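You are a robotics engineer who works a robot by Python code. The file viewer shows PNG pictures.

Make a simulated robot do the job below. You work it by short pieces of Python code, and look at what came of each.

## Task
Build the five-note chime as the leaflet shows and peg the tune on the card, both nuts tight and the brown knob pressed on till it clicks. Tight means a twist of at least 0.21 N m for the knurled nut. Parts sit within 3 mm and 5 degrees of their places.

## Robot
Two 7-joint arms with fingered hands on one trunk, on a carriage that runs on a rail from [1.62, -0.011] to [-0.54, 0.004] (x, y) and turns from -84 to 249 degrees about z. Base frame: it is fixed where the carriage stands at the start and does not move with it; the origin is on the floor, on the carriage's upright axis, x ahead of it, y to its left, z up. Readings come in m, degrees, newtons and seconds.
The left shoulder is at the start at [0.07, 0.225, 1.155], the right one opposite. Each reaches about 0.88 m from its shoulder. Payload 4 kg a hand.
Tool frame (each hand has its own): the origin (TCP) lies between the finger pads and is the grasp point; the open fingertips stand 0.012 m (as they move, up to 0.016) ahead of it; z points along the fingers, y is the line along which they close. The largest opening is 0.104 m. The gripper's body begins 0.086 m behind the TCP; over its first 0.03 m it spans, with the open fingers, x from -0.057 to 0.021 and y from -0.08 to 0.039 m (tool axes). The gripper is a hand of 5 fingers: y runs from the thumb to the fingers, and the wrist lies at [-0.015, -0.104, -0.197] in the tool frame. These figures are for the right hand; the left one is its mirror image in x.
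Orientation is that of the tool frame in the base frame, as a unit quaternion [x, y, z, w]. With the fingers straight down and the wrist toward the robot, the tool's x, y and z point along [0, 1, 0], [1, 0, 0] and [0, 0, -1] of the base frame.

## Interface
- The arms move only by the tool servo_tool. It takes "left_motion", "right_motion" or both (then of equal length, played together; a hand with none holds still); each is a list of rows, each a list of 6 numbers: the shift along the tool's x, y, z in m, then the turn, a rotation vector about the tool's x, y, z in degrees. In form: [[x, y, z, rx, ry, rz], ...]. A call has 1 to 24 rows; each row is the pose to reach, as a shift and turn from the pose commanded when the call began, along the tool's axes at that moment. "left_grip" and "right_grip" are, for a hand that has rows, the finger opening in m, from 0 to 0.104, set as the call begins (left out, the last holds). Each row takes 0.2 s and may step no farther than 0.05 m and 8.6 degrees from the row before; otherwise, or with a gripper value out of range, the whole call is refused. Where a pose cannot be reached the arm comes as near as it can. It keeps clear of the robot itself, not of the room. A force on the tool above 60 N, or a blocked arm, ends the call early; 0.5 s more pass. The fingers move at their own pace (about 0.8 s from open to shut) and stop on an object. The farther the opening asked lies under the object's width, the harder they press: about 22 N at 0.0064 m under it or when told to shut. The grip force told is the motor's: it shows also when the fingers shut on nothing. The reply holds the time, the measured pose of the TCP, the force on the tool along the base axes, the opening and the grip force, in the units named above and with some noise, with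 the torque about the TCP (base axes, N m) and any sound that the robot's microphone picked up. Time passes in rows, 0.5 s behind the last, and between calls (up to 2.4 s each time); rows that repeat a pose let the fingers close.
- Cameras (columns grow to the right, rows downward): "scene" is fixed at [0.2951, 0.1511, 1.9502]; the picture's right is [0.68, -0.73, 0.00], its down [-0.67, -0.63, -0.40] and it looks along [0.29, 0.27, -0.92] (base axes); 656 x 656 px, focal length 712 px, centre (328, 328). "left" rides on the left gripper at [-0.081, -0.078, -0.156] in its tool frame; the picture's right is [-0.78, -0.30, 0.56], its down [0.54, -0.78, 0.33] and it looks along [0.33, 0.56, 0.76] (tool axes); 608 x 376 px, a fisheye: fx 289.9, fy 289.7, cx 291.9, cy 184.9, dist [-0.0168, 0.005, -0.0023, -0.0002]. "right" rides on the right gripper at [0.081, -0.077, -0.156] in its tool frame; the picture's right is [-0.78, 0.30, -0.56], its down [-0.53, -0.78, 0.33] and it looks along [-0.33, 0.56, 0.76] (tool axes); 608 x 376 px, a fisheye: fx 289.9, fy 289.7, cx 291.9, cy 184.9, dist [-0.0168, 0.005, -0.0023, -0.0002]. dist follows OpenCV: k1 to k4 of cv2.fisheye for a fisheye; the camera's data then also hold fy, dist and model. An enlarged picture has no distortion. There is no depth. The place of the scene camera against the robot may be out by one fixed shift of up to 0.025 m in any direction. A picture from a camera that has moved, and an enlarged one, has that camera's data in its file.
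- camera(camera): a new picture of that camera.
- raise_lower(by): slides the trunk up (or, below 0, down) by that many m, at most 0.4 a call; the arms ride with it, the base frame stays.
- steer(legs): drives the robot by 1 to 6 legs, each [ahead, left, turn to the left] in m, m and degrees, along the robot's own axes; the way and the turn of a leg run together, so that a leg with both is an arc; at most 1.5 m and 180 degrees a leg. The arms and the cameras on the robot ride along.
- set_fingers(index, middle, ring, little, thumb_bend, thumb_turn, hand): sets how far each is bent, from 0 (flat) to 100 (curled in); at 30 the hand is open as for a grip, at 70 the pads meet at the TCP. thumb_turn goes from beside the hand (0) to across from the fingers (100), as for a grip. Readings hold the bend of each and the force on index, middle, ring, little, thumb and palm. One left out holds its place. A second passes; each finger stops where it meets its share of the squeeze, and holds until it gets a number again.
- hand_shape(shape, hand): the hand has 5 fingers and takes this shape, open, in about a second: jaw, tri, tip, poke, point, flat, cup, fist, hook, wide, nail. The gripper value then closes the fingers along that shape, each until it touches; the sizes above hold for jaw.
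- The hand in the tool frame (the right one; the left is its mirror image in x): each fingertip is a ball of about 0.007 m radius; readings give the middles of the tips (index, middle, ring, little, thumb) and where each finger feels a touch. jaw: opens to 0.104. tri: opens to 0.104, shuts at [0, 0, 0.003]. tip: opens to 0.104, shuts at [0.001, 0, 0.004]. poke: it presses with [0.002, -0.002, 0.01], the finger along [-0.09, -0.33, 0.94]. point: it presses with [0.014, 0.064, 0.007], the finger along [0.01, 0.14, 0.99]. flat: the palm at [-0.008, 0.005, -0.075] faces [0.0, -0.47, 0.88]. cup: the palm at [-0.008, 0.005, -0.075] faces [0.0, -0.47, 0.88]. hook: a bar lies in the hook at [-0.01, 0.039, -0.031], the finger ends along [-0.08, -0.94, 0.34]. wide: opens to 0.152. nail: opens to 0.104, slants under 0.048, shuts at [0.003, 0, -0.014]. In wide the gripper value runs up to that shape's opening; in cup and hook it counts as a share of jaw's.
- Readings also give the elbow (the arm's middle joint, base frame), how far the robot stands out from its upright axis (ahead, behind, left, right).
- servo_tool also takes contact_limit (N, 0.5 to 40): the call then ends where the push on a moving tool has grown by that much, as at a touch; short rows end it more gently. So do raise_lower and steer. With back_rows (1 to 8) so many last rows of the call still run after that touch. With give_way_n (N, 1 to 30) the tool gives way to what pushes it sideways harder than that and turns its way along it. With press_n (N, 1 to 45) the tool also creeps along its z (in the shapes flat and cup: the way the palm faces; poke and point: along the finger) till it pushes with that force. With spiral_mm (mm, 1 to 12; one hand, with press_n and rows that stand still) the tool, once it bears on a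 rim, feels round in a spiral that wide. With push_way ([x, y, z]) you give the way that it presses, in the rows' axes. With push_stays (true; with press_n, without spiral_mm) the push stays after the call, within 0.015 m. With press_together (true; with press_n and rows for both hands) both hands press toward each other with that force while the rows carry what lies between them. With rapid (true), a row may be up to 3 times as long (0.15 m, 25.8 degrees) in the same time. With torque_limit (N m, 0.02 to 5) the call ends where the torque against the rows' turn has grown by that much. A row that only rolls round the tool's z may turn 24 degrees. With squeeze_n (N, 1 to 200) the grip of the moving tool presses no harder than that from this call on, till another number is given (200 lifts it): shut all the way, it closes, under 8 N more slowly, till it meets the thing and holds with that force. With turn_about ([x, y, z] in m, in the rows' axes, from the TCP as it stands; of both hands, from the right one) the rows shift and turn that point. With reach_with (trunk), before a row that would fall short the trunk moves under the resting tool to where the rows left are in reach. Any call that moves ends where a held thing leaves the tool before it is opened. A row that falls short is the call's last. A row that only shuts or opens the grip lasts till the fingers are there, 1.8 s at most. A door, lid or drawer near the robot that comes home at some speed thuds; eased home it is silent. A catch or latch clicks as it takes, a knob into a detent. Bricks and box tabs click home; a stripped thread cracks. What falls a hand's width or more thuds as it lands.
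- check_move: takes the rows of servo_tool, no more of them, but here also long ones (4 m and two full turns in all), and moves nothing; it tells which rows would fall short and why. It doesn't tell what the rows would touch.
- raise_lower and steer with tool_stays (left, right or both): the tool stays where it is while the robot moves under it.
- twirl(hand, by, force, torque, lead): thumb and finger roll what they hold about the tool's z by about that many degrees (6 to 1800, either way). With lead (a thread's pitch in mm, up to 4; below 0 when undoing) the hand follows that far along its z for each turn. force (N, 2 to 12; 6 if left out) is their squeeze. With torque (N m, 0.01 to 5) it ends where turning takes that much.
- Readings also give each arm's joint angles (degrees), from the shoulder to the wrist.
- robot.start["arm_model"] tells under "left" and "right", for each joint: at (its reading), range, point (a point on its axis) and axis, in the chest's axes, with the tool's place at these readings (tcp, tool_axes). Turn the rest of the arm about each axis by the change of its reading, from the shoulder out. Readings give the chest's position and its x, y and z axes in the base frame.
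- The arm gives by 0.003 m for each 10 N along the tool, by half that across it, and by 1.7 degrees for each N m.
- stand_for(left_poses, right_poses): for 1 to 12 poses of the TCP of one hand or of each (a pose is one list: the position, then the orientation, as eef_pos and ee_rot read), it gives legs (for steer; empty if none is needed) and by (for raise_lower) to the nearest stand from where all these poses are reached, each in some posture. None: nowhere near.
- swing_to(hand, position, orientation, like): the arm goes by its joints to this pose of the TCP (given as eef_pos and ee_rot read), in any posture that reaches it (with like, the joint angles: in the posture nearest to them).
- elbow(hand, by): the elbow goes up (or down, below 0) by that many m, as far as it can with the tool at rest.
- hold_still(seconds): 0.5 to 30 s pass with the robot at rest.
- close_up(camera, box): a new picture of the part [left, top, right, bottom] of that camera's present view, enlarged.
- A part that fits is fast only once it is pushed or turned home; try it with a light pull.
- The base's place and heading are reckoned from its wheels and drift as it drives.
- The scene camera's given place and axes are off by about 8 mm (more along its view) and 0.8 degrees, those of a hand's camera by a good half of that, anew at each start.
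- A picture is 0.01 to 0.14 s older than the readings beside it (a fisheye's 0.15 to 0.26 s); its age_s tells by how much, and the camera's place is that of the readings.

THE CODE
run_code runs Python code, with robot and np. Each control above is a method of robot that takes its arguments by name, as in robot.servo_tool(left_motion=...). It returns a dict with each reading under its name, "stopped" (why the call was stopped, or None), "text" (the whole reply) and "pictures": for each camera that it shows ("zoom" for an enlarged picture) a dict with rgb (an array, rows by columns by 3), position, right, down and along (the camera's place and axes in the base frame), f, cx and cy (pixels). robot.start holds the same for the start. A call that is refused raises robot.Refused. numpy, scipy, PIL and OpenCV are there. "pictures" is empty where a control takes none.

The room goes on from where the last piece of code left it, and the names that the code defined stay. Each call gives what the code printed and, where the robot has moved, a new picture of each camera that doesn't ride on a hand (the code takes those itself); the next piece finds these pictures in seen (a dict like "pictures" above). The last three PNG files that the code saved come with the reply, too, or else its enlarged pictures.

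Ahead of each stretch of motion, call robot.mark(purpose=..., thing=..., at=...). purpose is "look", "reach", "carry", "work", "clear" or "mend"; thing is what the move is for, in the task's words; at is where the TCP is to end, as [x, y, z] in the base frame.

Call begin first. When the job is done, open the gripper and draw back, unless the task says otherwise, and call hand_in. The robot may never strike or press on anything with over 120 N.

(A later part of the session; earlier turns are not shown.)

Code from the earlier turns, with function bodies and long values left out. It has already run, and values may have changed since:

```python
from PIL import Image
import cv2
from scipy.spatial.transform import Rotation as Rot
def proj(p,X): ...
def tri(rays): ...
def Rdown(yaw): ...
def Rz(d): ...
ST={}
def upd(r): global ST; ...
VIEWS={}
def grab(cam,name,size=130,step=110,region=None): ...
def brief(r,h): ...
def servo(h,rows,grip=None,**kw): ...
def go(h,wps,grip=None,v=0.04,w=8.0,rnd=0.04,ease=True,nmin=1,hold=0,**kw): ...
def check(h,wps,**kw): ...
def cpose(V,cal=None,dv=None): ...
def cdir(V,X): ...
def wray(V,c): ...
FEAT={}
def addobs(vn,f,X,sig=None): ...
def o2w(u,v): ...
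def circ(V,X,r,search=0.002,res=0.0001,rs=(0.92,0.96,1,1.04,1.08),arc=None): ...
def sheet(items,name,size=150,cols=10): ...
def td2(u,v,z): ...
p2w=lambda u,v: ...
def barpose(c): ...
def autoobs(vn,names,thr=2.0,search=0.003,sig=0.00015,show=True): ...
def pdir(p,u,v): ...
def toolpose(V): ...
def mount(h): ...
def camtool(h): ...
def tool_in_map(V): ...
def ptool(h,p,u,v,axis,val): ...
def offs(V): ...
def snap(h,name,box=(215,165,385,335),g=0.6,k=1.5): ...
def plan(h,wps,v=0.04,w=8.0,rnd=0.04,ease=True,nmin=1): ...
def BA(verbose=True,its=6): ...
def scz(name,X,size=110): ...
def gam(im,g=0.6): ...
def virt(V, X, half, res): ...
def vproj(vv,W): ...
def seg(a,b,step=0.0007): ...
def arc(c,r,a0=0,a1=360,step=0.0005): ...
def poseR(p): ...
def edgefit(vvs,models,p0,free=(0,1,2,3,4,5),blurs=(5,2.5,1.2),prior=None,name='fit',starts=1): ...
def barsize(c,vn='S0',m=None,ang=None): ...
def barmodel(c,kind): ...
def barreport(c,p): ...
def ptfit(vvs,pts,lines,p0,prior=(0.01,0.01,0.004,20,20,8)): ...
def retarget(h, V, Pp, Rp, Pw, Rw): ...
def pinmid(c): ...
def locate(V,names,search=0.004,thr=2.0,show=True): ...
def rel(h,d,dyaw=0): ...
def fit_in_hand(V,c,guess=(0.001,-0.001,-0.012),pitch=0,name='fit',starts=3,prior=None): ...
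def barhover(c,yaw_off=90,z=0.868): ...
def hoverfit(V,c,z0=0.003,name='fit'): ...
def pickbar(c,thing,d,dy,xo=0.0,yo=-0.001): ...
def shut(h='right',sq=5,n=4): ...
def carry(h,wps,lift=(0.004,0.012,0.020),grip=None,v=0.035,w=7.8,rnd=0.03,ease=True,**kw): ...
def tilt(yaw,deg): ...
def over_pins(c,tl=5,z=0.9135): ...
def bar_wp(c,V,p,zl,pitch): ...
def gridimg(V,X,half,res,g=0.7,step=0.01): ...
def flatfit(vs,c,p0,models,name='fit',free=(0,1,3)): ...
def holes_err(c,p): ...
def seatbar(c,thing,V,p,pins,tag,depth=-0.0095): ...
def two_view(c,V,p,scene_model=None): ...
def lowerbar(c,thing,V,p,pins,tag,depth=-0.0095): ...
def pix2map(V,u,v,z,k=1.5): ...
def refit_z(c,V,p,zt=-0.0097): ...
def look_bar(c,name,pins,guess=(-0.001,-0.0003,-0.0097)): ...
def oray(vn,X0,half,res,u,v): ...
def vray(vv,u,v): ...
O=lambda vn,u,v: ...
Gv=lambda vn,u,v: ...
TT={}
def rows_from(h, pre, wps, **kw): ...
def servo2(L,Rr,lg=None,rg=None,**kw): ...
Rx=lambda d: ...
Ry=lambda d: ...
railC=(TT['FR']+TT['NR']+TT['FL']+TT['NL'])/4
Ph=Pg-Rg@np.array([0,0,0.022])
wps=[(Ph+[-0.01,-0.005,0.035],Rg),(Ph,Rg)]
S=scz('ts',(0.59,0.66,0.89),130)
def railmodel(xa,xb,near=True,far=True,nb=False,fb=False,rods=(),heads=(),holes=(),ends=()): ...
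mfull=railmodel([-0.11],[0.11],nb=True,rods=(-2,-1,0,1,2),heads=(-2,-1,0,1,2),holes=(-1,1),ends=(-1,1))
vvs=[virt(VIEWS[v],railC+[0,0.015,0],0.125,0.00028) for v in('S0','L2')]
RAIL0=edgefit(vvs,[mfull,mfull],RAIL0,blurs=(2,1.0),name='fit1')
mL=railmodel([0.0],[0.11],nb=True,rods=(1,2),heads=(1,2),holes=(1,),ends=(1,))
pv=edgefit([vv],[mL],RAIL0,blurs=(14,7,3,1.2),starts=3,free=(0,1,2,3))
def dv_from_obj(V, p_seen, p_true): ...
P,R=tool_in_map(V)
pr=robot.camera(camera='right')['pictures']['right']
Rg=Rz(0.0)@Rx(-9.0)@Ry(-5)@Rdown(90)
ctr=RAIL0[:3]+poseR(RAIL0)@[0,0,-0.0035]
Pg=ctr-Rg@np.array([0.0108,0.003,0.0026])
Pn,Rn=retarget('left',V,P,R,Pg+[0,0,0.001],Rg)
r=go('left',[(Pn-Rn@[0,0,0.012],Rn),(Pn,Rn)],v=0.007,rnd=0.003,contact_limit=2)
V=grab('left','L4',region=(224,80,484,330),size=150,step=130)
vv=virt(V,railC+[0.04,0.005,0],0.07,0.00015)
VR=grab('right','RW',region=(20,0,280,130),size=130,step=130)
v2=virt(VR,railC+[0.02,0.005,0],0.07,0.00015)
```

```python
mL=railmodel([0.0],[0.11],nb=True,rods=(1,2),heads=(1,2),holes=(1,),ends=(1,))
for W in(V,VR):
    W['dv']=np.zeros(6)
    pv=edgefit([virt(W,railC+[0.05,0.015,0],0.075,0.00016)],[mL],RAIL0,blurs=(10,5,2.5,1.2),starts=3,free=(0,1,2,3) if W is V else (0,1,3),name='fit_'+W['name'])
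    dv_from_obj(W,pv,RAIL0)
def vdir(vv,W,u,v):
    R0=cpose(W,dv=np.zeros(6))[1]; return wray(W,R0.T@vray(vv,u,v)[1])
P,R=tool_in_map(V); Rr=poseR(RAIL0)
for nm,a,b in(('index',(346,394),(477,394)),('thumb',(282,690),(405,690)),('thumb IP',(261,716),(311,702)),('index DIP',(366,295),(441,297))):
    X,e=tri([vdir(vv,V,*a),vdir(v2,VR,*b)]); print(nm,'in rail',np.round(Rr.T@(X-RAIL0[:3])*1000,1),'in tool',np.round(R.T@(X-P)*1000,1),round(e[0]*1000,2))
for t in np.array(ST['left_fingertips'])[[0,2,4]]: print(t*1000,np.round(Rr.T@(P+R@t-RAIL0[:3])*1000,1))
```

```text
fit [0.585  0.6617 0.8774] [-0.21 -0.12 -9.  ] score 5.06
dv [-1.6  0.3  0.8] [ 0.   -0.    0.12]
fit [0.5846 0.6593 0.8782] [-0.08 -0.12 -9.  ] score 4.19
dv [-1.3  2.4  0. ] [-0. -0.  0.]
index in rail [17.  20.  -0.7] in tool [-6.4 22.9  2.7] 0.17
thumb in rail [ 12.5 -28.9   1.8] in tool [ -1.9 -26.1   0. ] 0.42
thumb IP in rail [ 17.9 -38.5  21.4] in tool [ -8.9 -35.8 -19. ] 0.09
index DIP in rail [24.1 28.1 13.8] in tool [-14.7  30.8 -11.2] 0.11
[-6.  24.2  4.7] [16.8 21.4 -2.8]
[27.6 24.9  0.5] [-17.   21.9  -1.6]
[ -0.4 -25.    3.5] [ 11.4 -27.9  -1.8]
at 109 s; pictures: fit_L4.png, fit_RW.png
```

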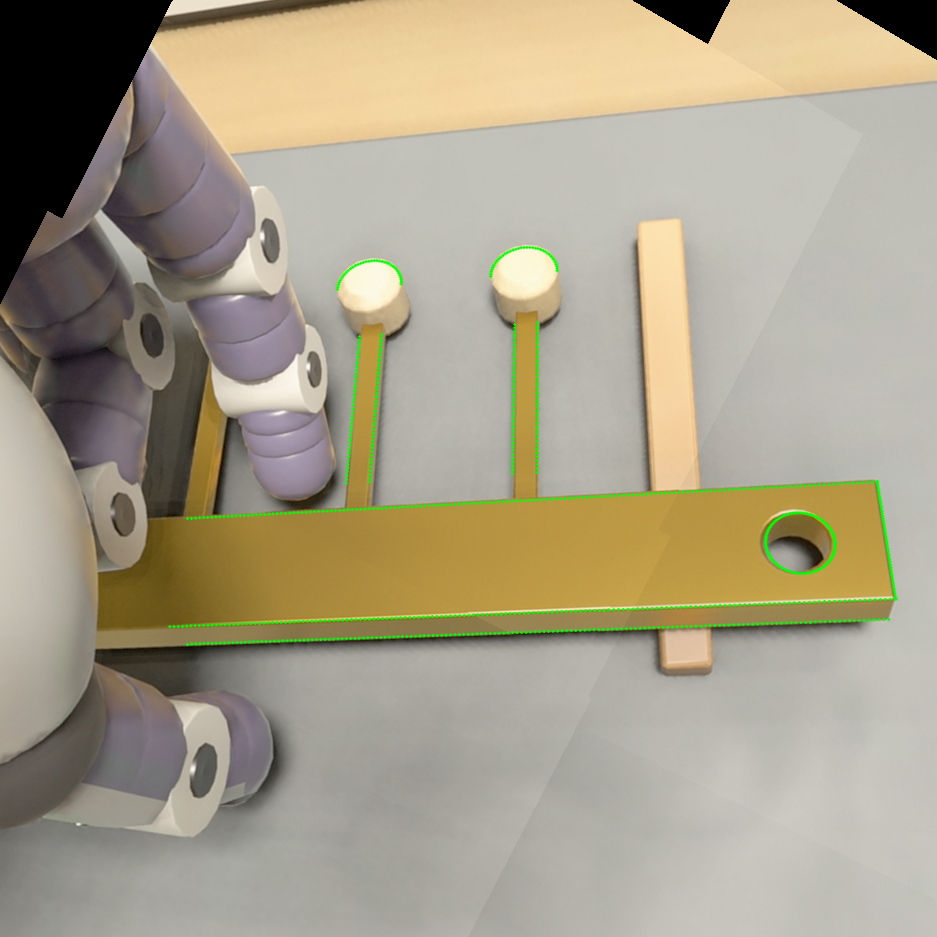

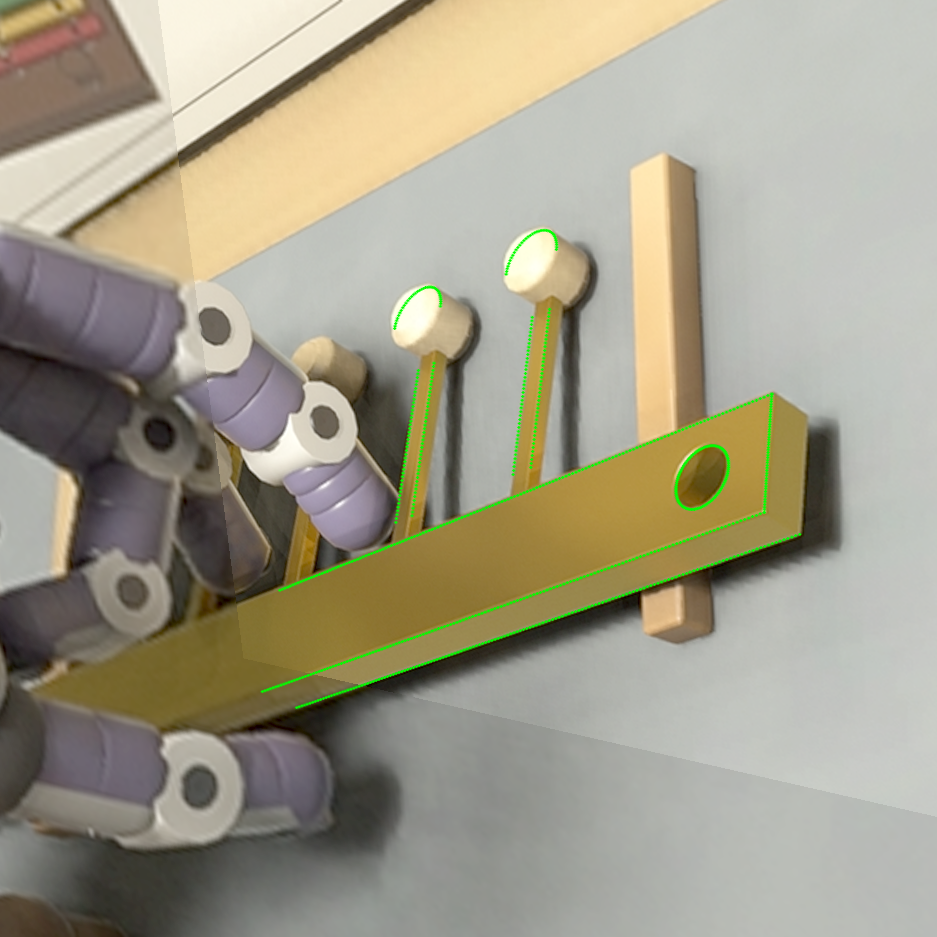

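```python
robot.mark(purpose='reach',thing='hammer rail',at=[0.595,0.661,0.8765])
r=servo('left',[[0,0.002,0.002,0,0,0],[0,0.003,0.003,0,0,0]],contact_limit=2.5)
r=upd(robot.set_fingers(index=74,ring=74,thumb_bend=74,hand='left')); brief(r,'left')
print(r['left_bend'],r['left_fingertips'])
V=grab('left','L5',region=(224,80,484,330),size=150,step=130)
VR2=grab('right','RW2',region=(20,0,280,130),size=130,step=130); VR2['dv']=VR['dv']
Image.fromarray(gam(np.hstack([virt(W,railC+[0.04,0.005,0],0.07,0.00015)['img'] for W in(V,VR2)]))).save('o1.png')
```

```text
t109.6 left pos [0.5957 0.6619 0.877 ] yaw 89.92 tilt [-9.41 -5.16] F [-0.2, -0.1, -0.2] T [0.01, -0.02, 0.05] open 0.0343 gf 0.0 ff [0.0, 0.0, 0.1, 0.0, 0.1, 0.0] stop: None
   extra {"left joints allow a turn about the tool's z of": [50.0, -40.0]}
t110.7 left pos [0.5959 0.6618 0.8775] yaw 89.67 tilt [-9.42 -5.36] F [-0.1, 0.0, 0.5] T [0.02, -0.08, -0.09] open 0.0152 gf 15.8 ff [9.4, 0.1, 5.8, 0.0, 15.3, 0.1] stop: None
   extra {'left_mean force': [0.09, -0.19, 0.11], 'left_touch': [[-0.0073, 0.0115, 0.0041], None, [0.028, 0.0084, -0.0012], None, [-0.0002, -0.0088, 0.0037]], 'right_mean force': [0.22, 0.25, 0.11]}
[63.0, 92.0, 67.0, 92.0, 70.0, 100.0] [[-0.0063, 0.0163, 0.004], [0.0096, -0.0138, -0.0429], [0.0293, 0.0129, -0.0026], [0.0327, -0.0153, -0.0542], [-0.0013, -0.0149, 0.0046]]
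L5 4 tiles 5.9s [0.6617 0.6124 1.0491]
RW2 2 tiles 4.0s [0.8947 0.5248 1.1142]
at 111 s; pictures: scene, o1.png
```

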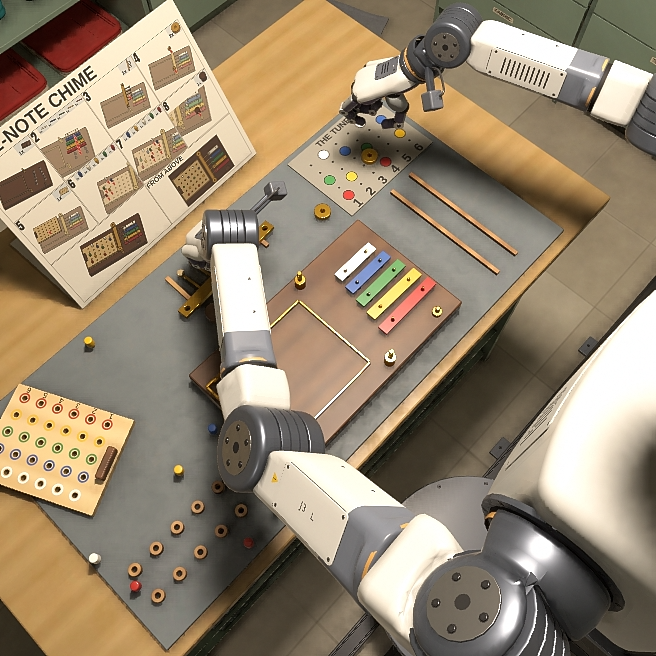

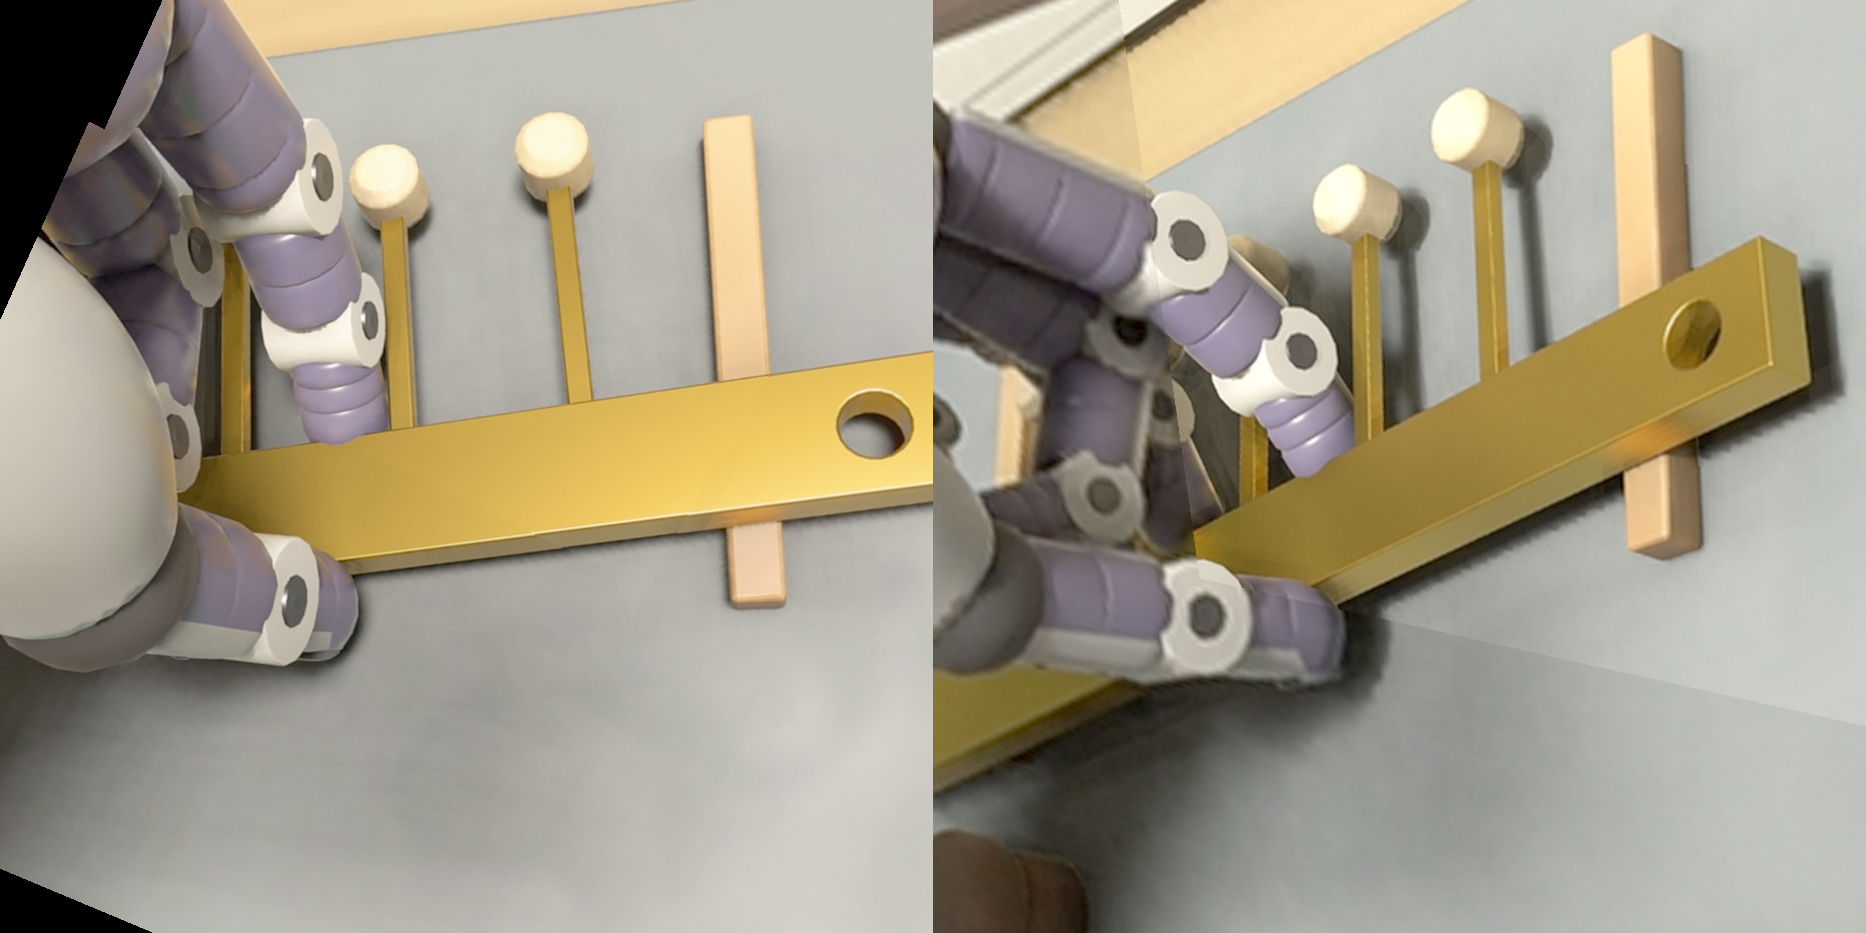

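```python
def railmodel(xa,xb,near=True,far=True,nb=False,fb=False,rods=(),heads=(),holes=(),ends=(),endb=()):
    w=0.0096; m=[]
    for a,b in zip(xa,xb):
        if near: m.append(seg((a,-w,0),(b,-w,0)))
        if far: m.append(seg((a,w,0),(b,w,0)))
        if nb: m.append(seg((a,-w,-0.0078),(b,-w,-0.0078)))
        if fb: m.append(seg((a,w,-0.0078),(b,w,-0.0078)))
    for k in rods: m+=[seg((k*0.028-0.002,0.016,-0.003),(k*0.028-0.002,0.046,-0.003)),seg((k*0.028+0.002,0.016,-0.003),(k*0.028+0.002,0.046,-0.003))]
    for k in heads: m.append(arc((k*0.028,0.0543,0.001),0.0059,0,180))
    for k in holes: m.append(arc((k*0.0977,0,0),0.005,step=0.0003))
    for k in ends: m.append(seg((k*0.11,-w,0),(k*0.11,w,0),step=0.0004))
    for k in endb: m.append(seg((k*0.11,-w,-0.0078),(k*0.11,w,-0.0078),step=0.0004))
    return np.vstack(m)
mL=railmodel([0.022],[0.11],nb=True,rods=(1,2),heads=(1,2),holes=(1,),ends=(1,))
mR=railmodel([0.022],[0.11],nb=True,heads=(1,2),holes=(1,),ends=(1,),endb=(1,))
V['dv']=VIEWS['L4']['dv'].copy()
vvs=[virt(W,railC+[0.06,0.015,0],0.07,0.00015) for W in(V,VR2)]
p=edgefit(vvs,[mL,mR],RAIL0+[0,0.001,0.001,5,0,3],blurs=(14,7,3,1.2),starts=4)
P,R=tool_in_map(V); inh=(R.T@(p[:3]-P),R.T@poseR(p)); print(inh[0],Rot.from_matrix(inh[1]).as_euler('ZYX',degrees=True))
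print(FEAT['postN'],FEAT['postF'],np.linalg.norm(FEAT['postN']-FEAT['postF']))
```

```text
fit [0.5829 0.6614 0.8769] [ 4.73  0.7  -1.52] score 4.63
[ 0.0106 -0.0009  0.0002] [ 175.1815   -5.3274 -171.7576]
[0.6396 0.3474 0.932 ] [0.6398 0.5422 0.9322] 0.19483364013956828
at 111 s; pictures: fit.png
```

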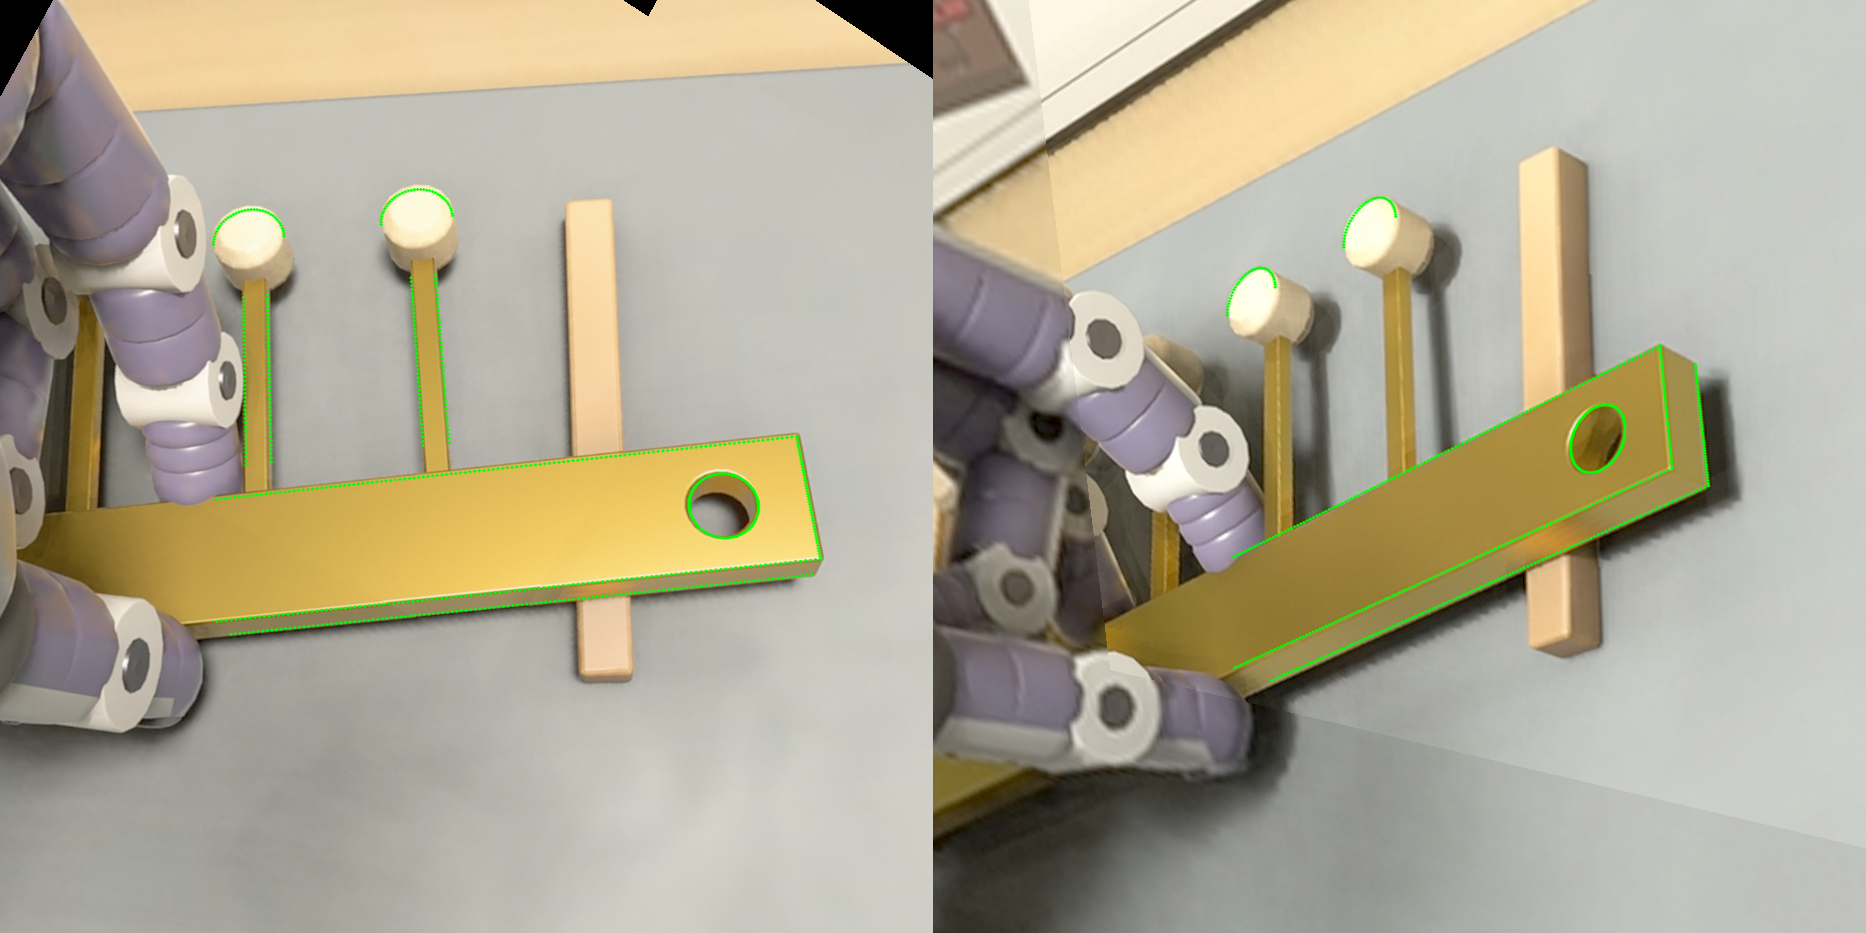

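```python
def tcp_for(inh,p):
    R=poseR(p)@inh[1].T; return p[:3]-R@inh[0],R
PC=(FEAT['postN']+FEAT['postF'])/2; d=FEAT['postN']-FEAT['postF']; PA=np.degrees(np.arctan2(d[1],d[0])); print(PC,PA)
wA=tcp_for(inh,np.r_[0.587,0.645,0.975,-5,0,0]); wB=tcp_for(inh,np.r_[0.635,0.47,0.98,PA+8,0,0]); wC=tcp_for(inh,np.r_[PC[:2],0.958,PA,0,0])
check('left',[wA,wB,wC,tcp_for(inh,np.r_[PC[:2],0.918,PA,0,0])])
robot.mark(purpose='carry',thing='hammer rail',at=[float(x) for x in wC[0]])
r=carry('left',[wA,wB,wC],lift=(0.003,0.012),v=0.035,w=7.5,rnd=0.04)
print(r['left_bend'],r['left_fingertips'],r['left_joint angles'])
V=grab('left','L6',region=(224,40,500,330),size=150,step=130)
VR2=grab('right','RW3',region=(0,0,130,130),size=130,step=130)
Image.fromarray(V['full']['rgb']).resize((1216,752),Image.LANCZOS).save('l.png')
S=scz('ts',(0.64,0.53,0.94),110)
Image.fromarray(gam(np.hstack([virt(W,(0.645,0.53,0.945),0.06,0.00015)['img'] for W in(S,VR2)]))).save('o1.png')
```

```text
[0.6397 0.4448 0.9321] -90.07848081872537
18 every row is in reach
left fingertips at the last pose, as now bent (base frame): [[0.656, 0.428, 0.915], [0.634, 0.449, 0.964], [0.656, 0.463, 0.918], [0.636, 0.474, 0.972], [0.626, 0.434, 0.918]]
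t115.2 left pos [0.6403 0.4352 0.9602] yaw -4.81 tilt [-5.5   8.19] F [-0.4, -0.4, -4.0] T [-0.01, 0.04, -0.02] open 0.0157 gf 13.8 ff [10.4, 0.0, 3.8, 0.0, 13.5, 0.0] stop: None
   extra {'left_touch': [[-0.0067, 0.0131, 0.0039], None, [0.031, 0.0079, 0.0038], None, [-0.001, -0.0075, 0.0052]], "left joints allow a turn about the tool's z of": [140.0, -110.0]}
[62.0, 92.0, 70.0, 92.0, 70.0, 100.0] [[-0.0056, 0.0165, 0.0038], [0.0096, -0.0138, -0.0429], [0.0286, 0.0114, -0.0034], [0.0327, -0.0153, -0.0542], [-0.0021, -0.0123, 0.0048]] [47.2, 13.9, -63.3, 90.3, 68.6, -79.1, -31.9]
L6 6 tiles 10.4s [0.5804 0.3764 1.1305]
RW3 1 tiles 3.0s [0.8945 0.5253 1.1139]
at 115 s; pictures: scene, l.png, o1.png
```

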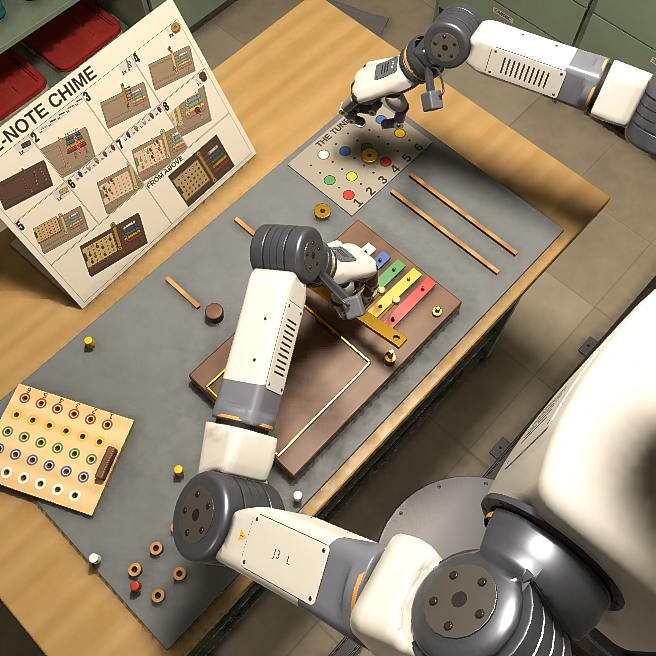

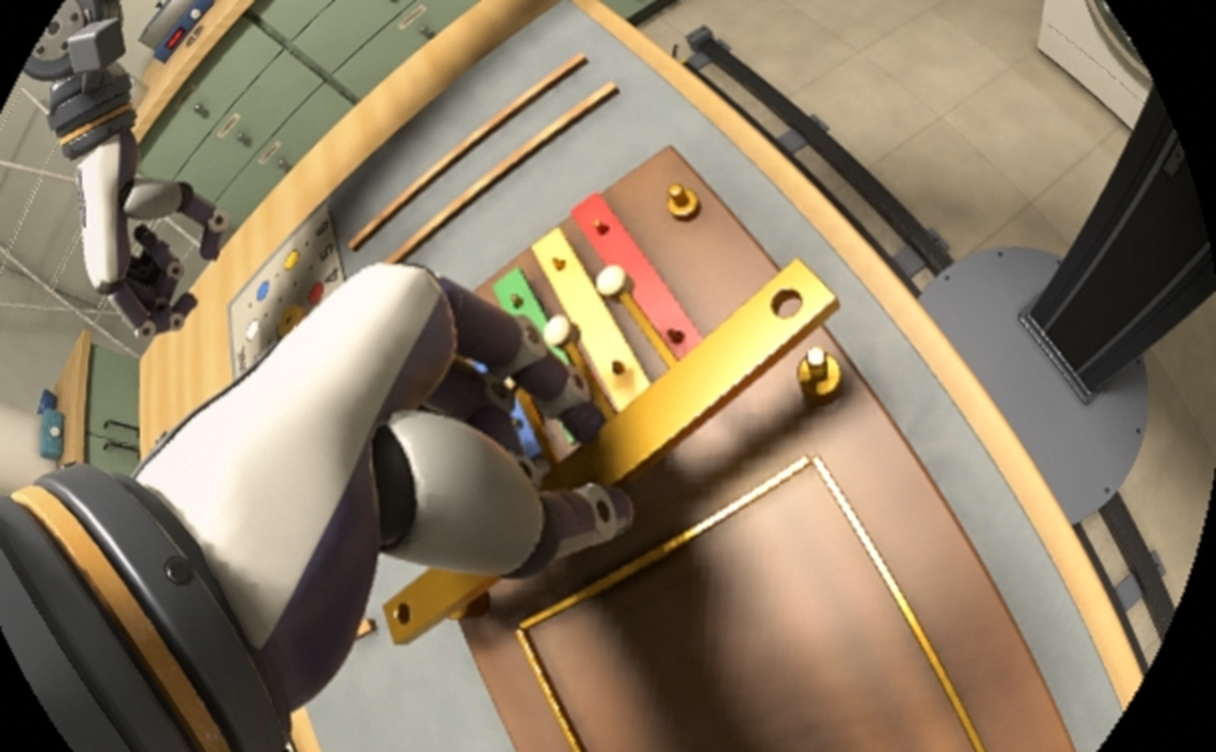

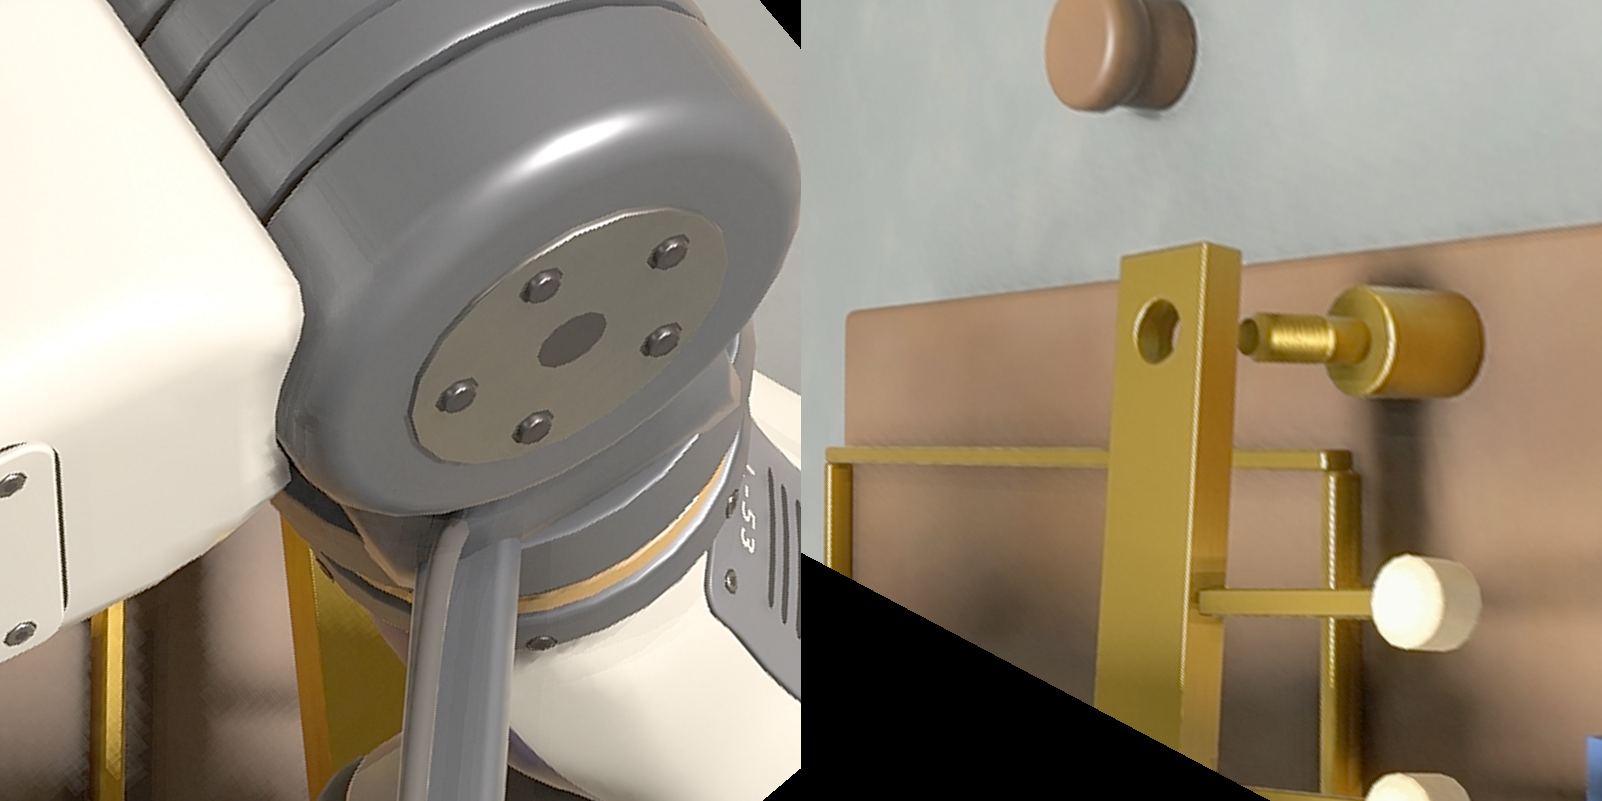

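```python
for c in ['left','right','scene']:
    p_=robot.camera(camera=c)['pictures'][c]
    im=Image.fromarray(gam(p_['rgb'])); im=im.resize((im.width*2,im.height*2),Image.LANCZOS); im.save(c+'.png')
print([ (t.get('box'),) for t in V['tiles']][:3], len(V['tiles']))
print(list(FEAT.keys()))
```

```text
[(None,), (None,), (None,)] 6
['b1', 'b2', 'c13', 'c40', 'c51', 'fNE', 'fNW', 'fSE', 'fSW', 'g1', 'g2', 'h00', 'h04', 'h54', 'kpin', 'nutA', 'nutB', 'postF', 'postN', 'r1', 'rail1', 'rail2', 'ringF5', 'w2', 'c00', 'c01', 'c10', 'c11', 'c12', 'c14', 'c20', 'c21', 'c22', 'c24', 'c30', 'c31', 'c34', 'c41', 'c42', 'c43', 'c44', 'c50', 'c52', 'c53', 'c54', 'h01', 'h02', 'h21', 'h22', 'h24', 'h31', 'h32', 'h34', 'h51', 'h52', 'w1', 'y1', 'y2', 'r2', 'grbL', 'grbR', 'grgL', 'grgR', 'grrL', 'grrR', 'grwL', 'grwR', 'gryL', 'gryR', 'pinbL', 'pinbR', 'pingL', 'pingR', 'pinrL', 'pinrR', 'pinwL', 'pinwR', 'pinyL', 'pinyR']
at 115 s; pictures: left.png, right.png, scene.png
```

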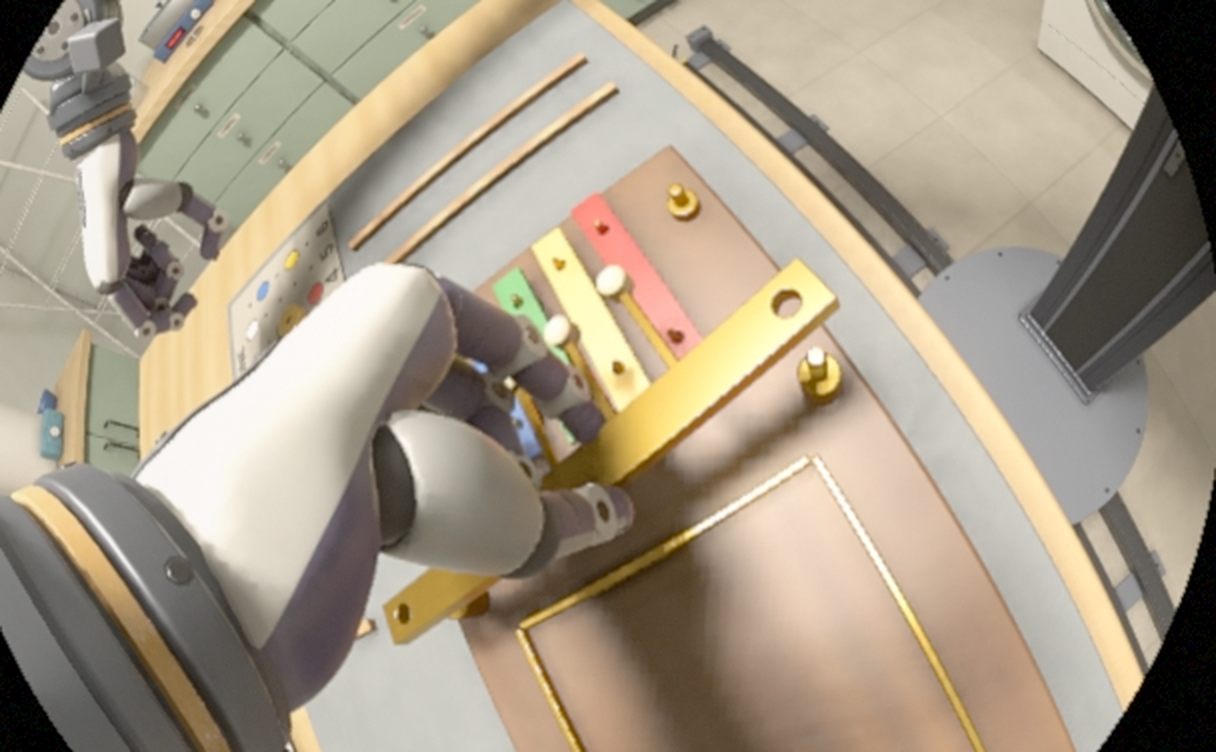

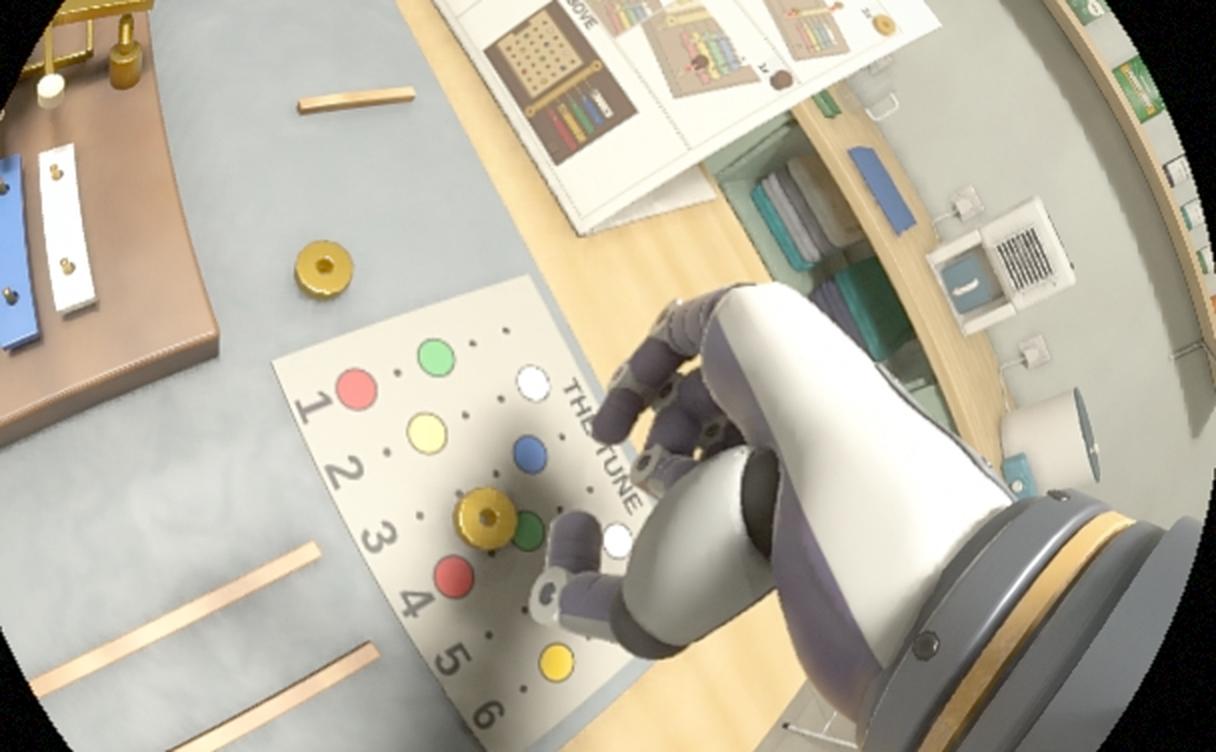

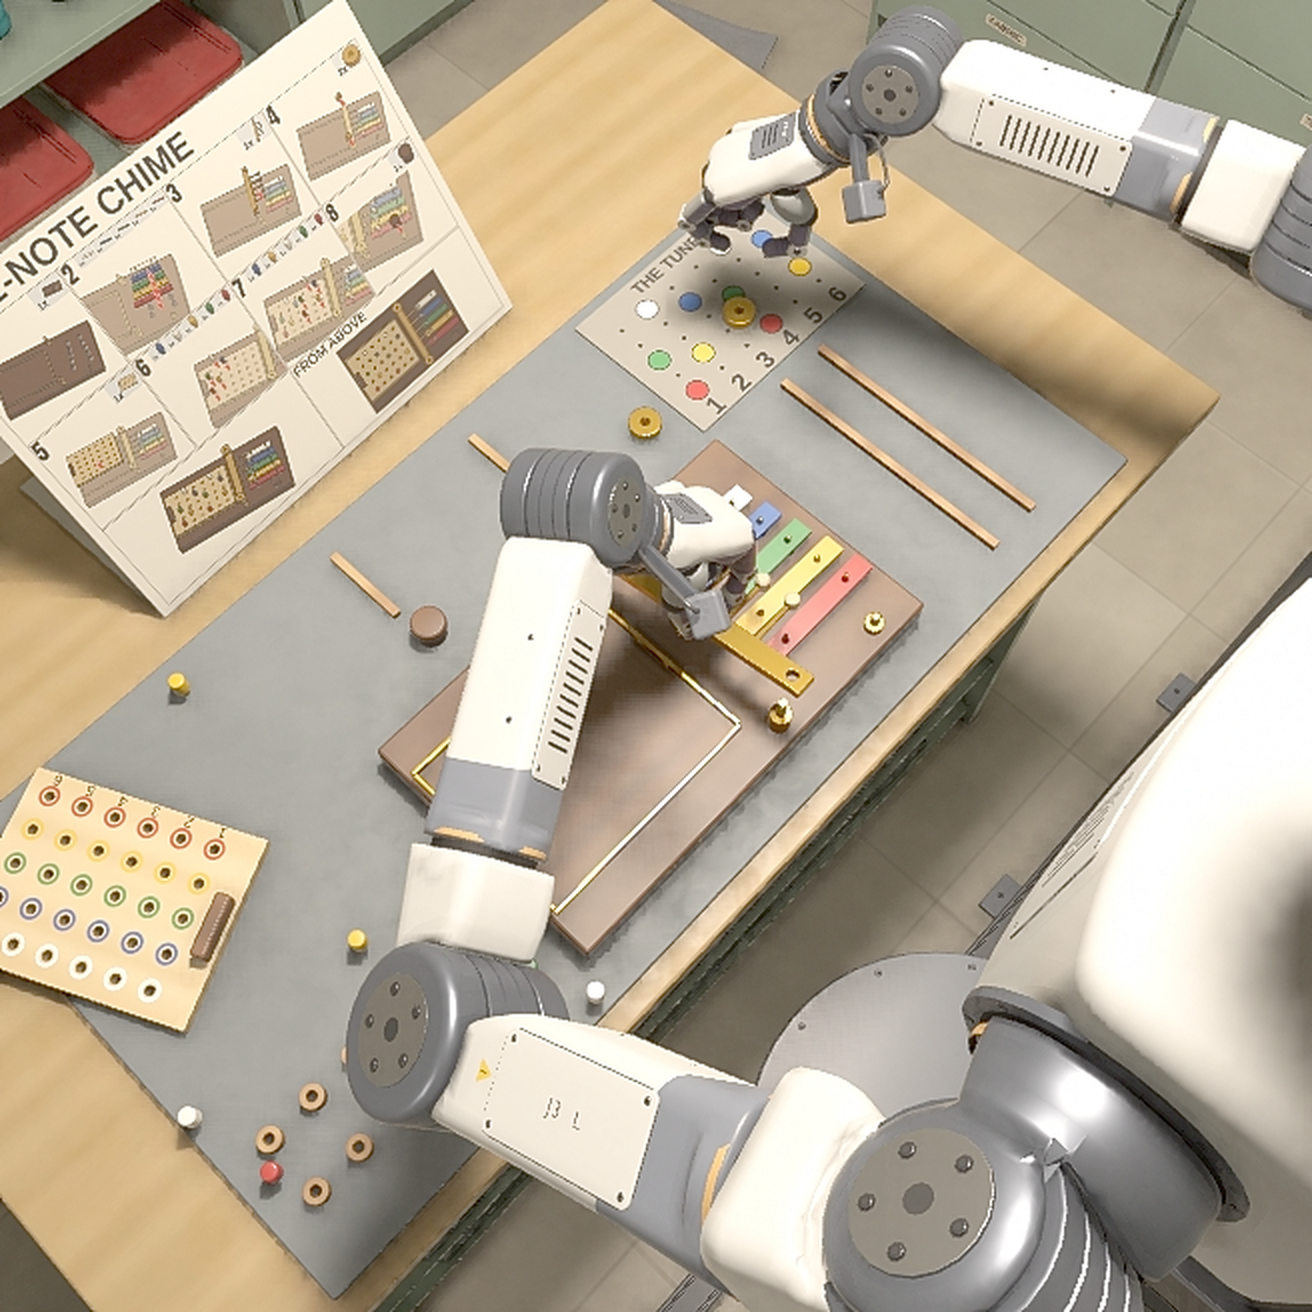

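```python
V=grab('left','L6',region=(150,60,480,376))
locate(V,['postN','kpin','pinrL','pinrR','pinyL','pinyR','pingR'])
VS=grab('scene','S6',size=110,step=100,region=(330,260,470,400))
locate(VS,['postN','kpin','pinrL','pinrR','pinyL','pinyR','pingR','pinbR'])
VR2=grab('right','RW3',region=(0,0,240,200))
```

```text
L6 9 tiles 14.3s [0.5804 0.3764 1.1305]
locate {'postN': 0.07, 'kpin': 0.55, 'pinrL': 0.09, 'pinrR': 0.03, 'pinyL': 0.02, 'pinyR': 0.09, 'pingR': 0.01} dv [ 0.4 -1.5  0.4] [ 0.07 -0.1   0.18]
S6 4 tiles 5.3s [0.2951 0.1511 1.9502]
locate {'postN': 0.03, 'kpin': 0.02, 'pinrL': 0.02, 'pinrR': 0.07, 'pinyL': 0.06, 'pinyR': 0.05, 'pingR': 0.02} dv [-0.2 -0.   0. ] [-0.   -0.02  0.  ]
RW3 4 tiles 6.5s [0.8945 0.5253 1.1139]
at 115 s; pictures: sh.png
```

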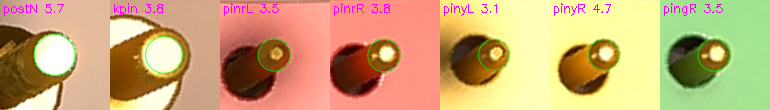

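```python
p0=np.r_[PC[:2],0.958,PA,0,0]
vN=virt(V,[0.6396,0.372,0.958],0.055,0.00022)
vF=virt(V,[0.6398,0.535,0.958],0.035,0.00018)
vS=virt(VS,[0.6396,0.372,0.958],0.055,0.00025)
out=[]
for vv in (vN,vF,vS):
    im=gam(vv['img']).copy()
    m=railmodel([-0.11],[0.11],holes=(1,-1),ends=(1,-1))
    for u,v in vproj(vv,m[:,:3]@poseR(p0).T+p0[:3]): cv2.circle(im,(int(u*16),int(v*16)),12,(0,255,0),-1,cv2.LINE_AA,4)
    out.append(im)
Hh=max(o.shape[0] for o in out)
Image.fromarray(np.hstack([np.pad(o,((0,Hh-o.shape[0]),(0,0),(0,0))) for o in out])).save('fit.png')
print([o.shape for o in out])
```

```text
[(501, 501, 3), (389, 389, 3), (441, 441, 3)]
at 115 s; pictures: fit.png
```

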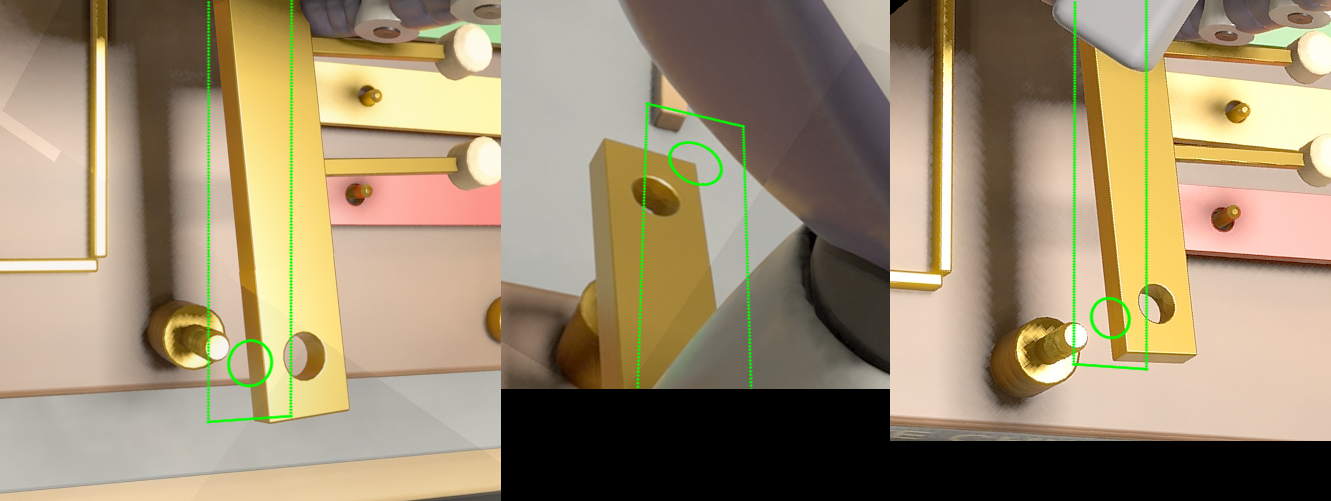

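```python
vvs=[vN,vF,vS]
p1=ptfit(vvs,[(0,(0.0977,0,0),(305,355)),(0,(0.11,0.0096,0),(349,410)),(0,(0.11,-0.0096,0),(268,421)),(1,(-0.0977,0,0),(153,196)),(1,(-0.11,-0.0096,0),(104,139)),(1,(-0.11,0.0096,0),(196,165)),(2,(0.0977,0,0),(267,303)),(2,(0.11,0.0096,0),(306,354)),(2,(0.11,-0.0096,0),(236,352))],[],p0,prior=(0.02,0.02,0.01,20,20,20))
mN=railmodel([0.03],[0.11],nb=True,holes=(1,),ends=(1,),rods=(2,))
mF=railmodel([-0.11],[-0.08],nb=True,holes=(-1,),ends=(-1,))
mS=railmodel([0.045],[0.11],nb=True,holes=(1,),ends=(1,),endb=(1,),rods=(2,))
p2=edgefit(vvs,[mN,mF,mS],p1,blurs=(3,1.5,1.0))
for k in (1,-1): print(poseR(p2)@np.array([k*0.0977,0,0])+p2[:3])
```

```text
ptfit [0.6422 0.4462 0.9568] [-86.31  -6.29  -5.86] [-1.4  1.8 -0.6 -1.3  0.7  0.3  1.6  0.   0.2  1.1 -1.6 -1.2 -0.3  1.3  0.4 -0.9  0.9 -1.2]
fit [0.6422 0.4462 0.9566] [-86.25  -6.17  -6.44] score 7.05
[0.6485 0.3493 0.9671]
[0.6358 0.5432 0.9462]
at 115 s; pictures: fit.png
```

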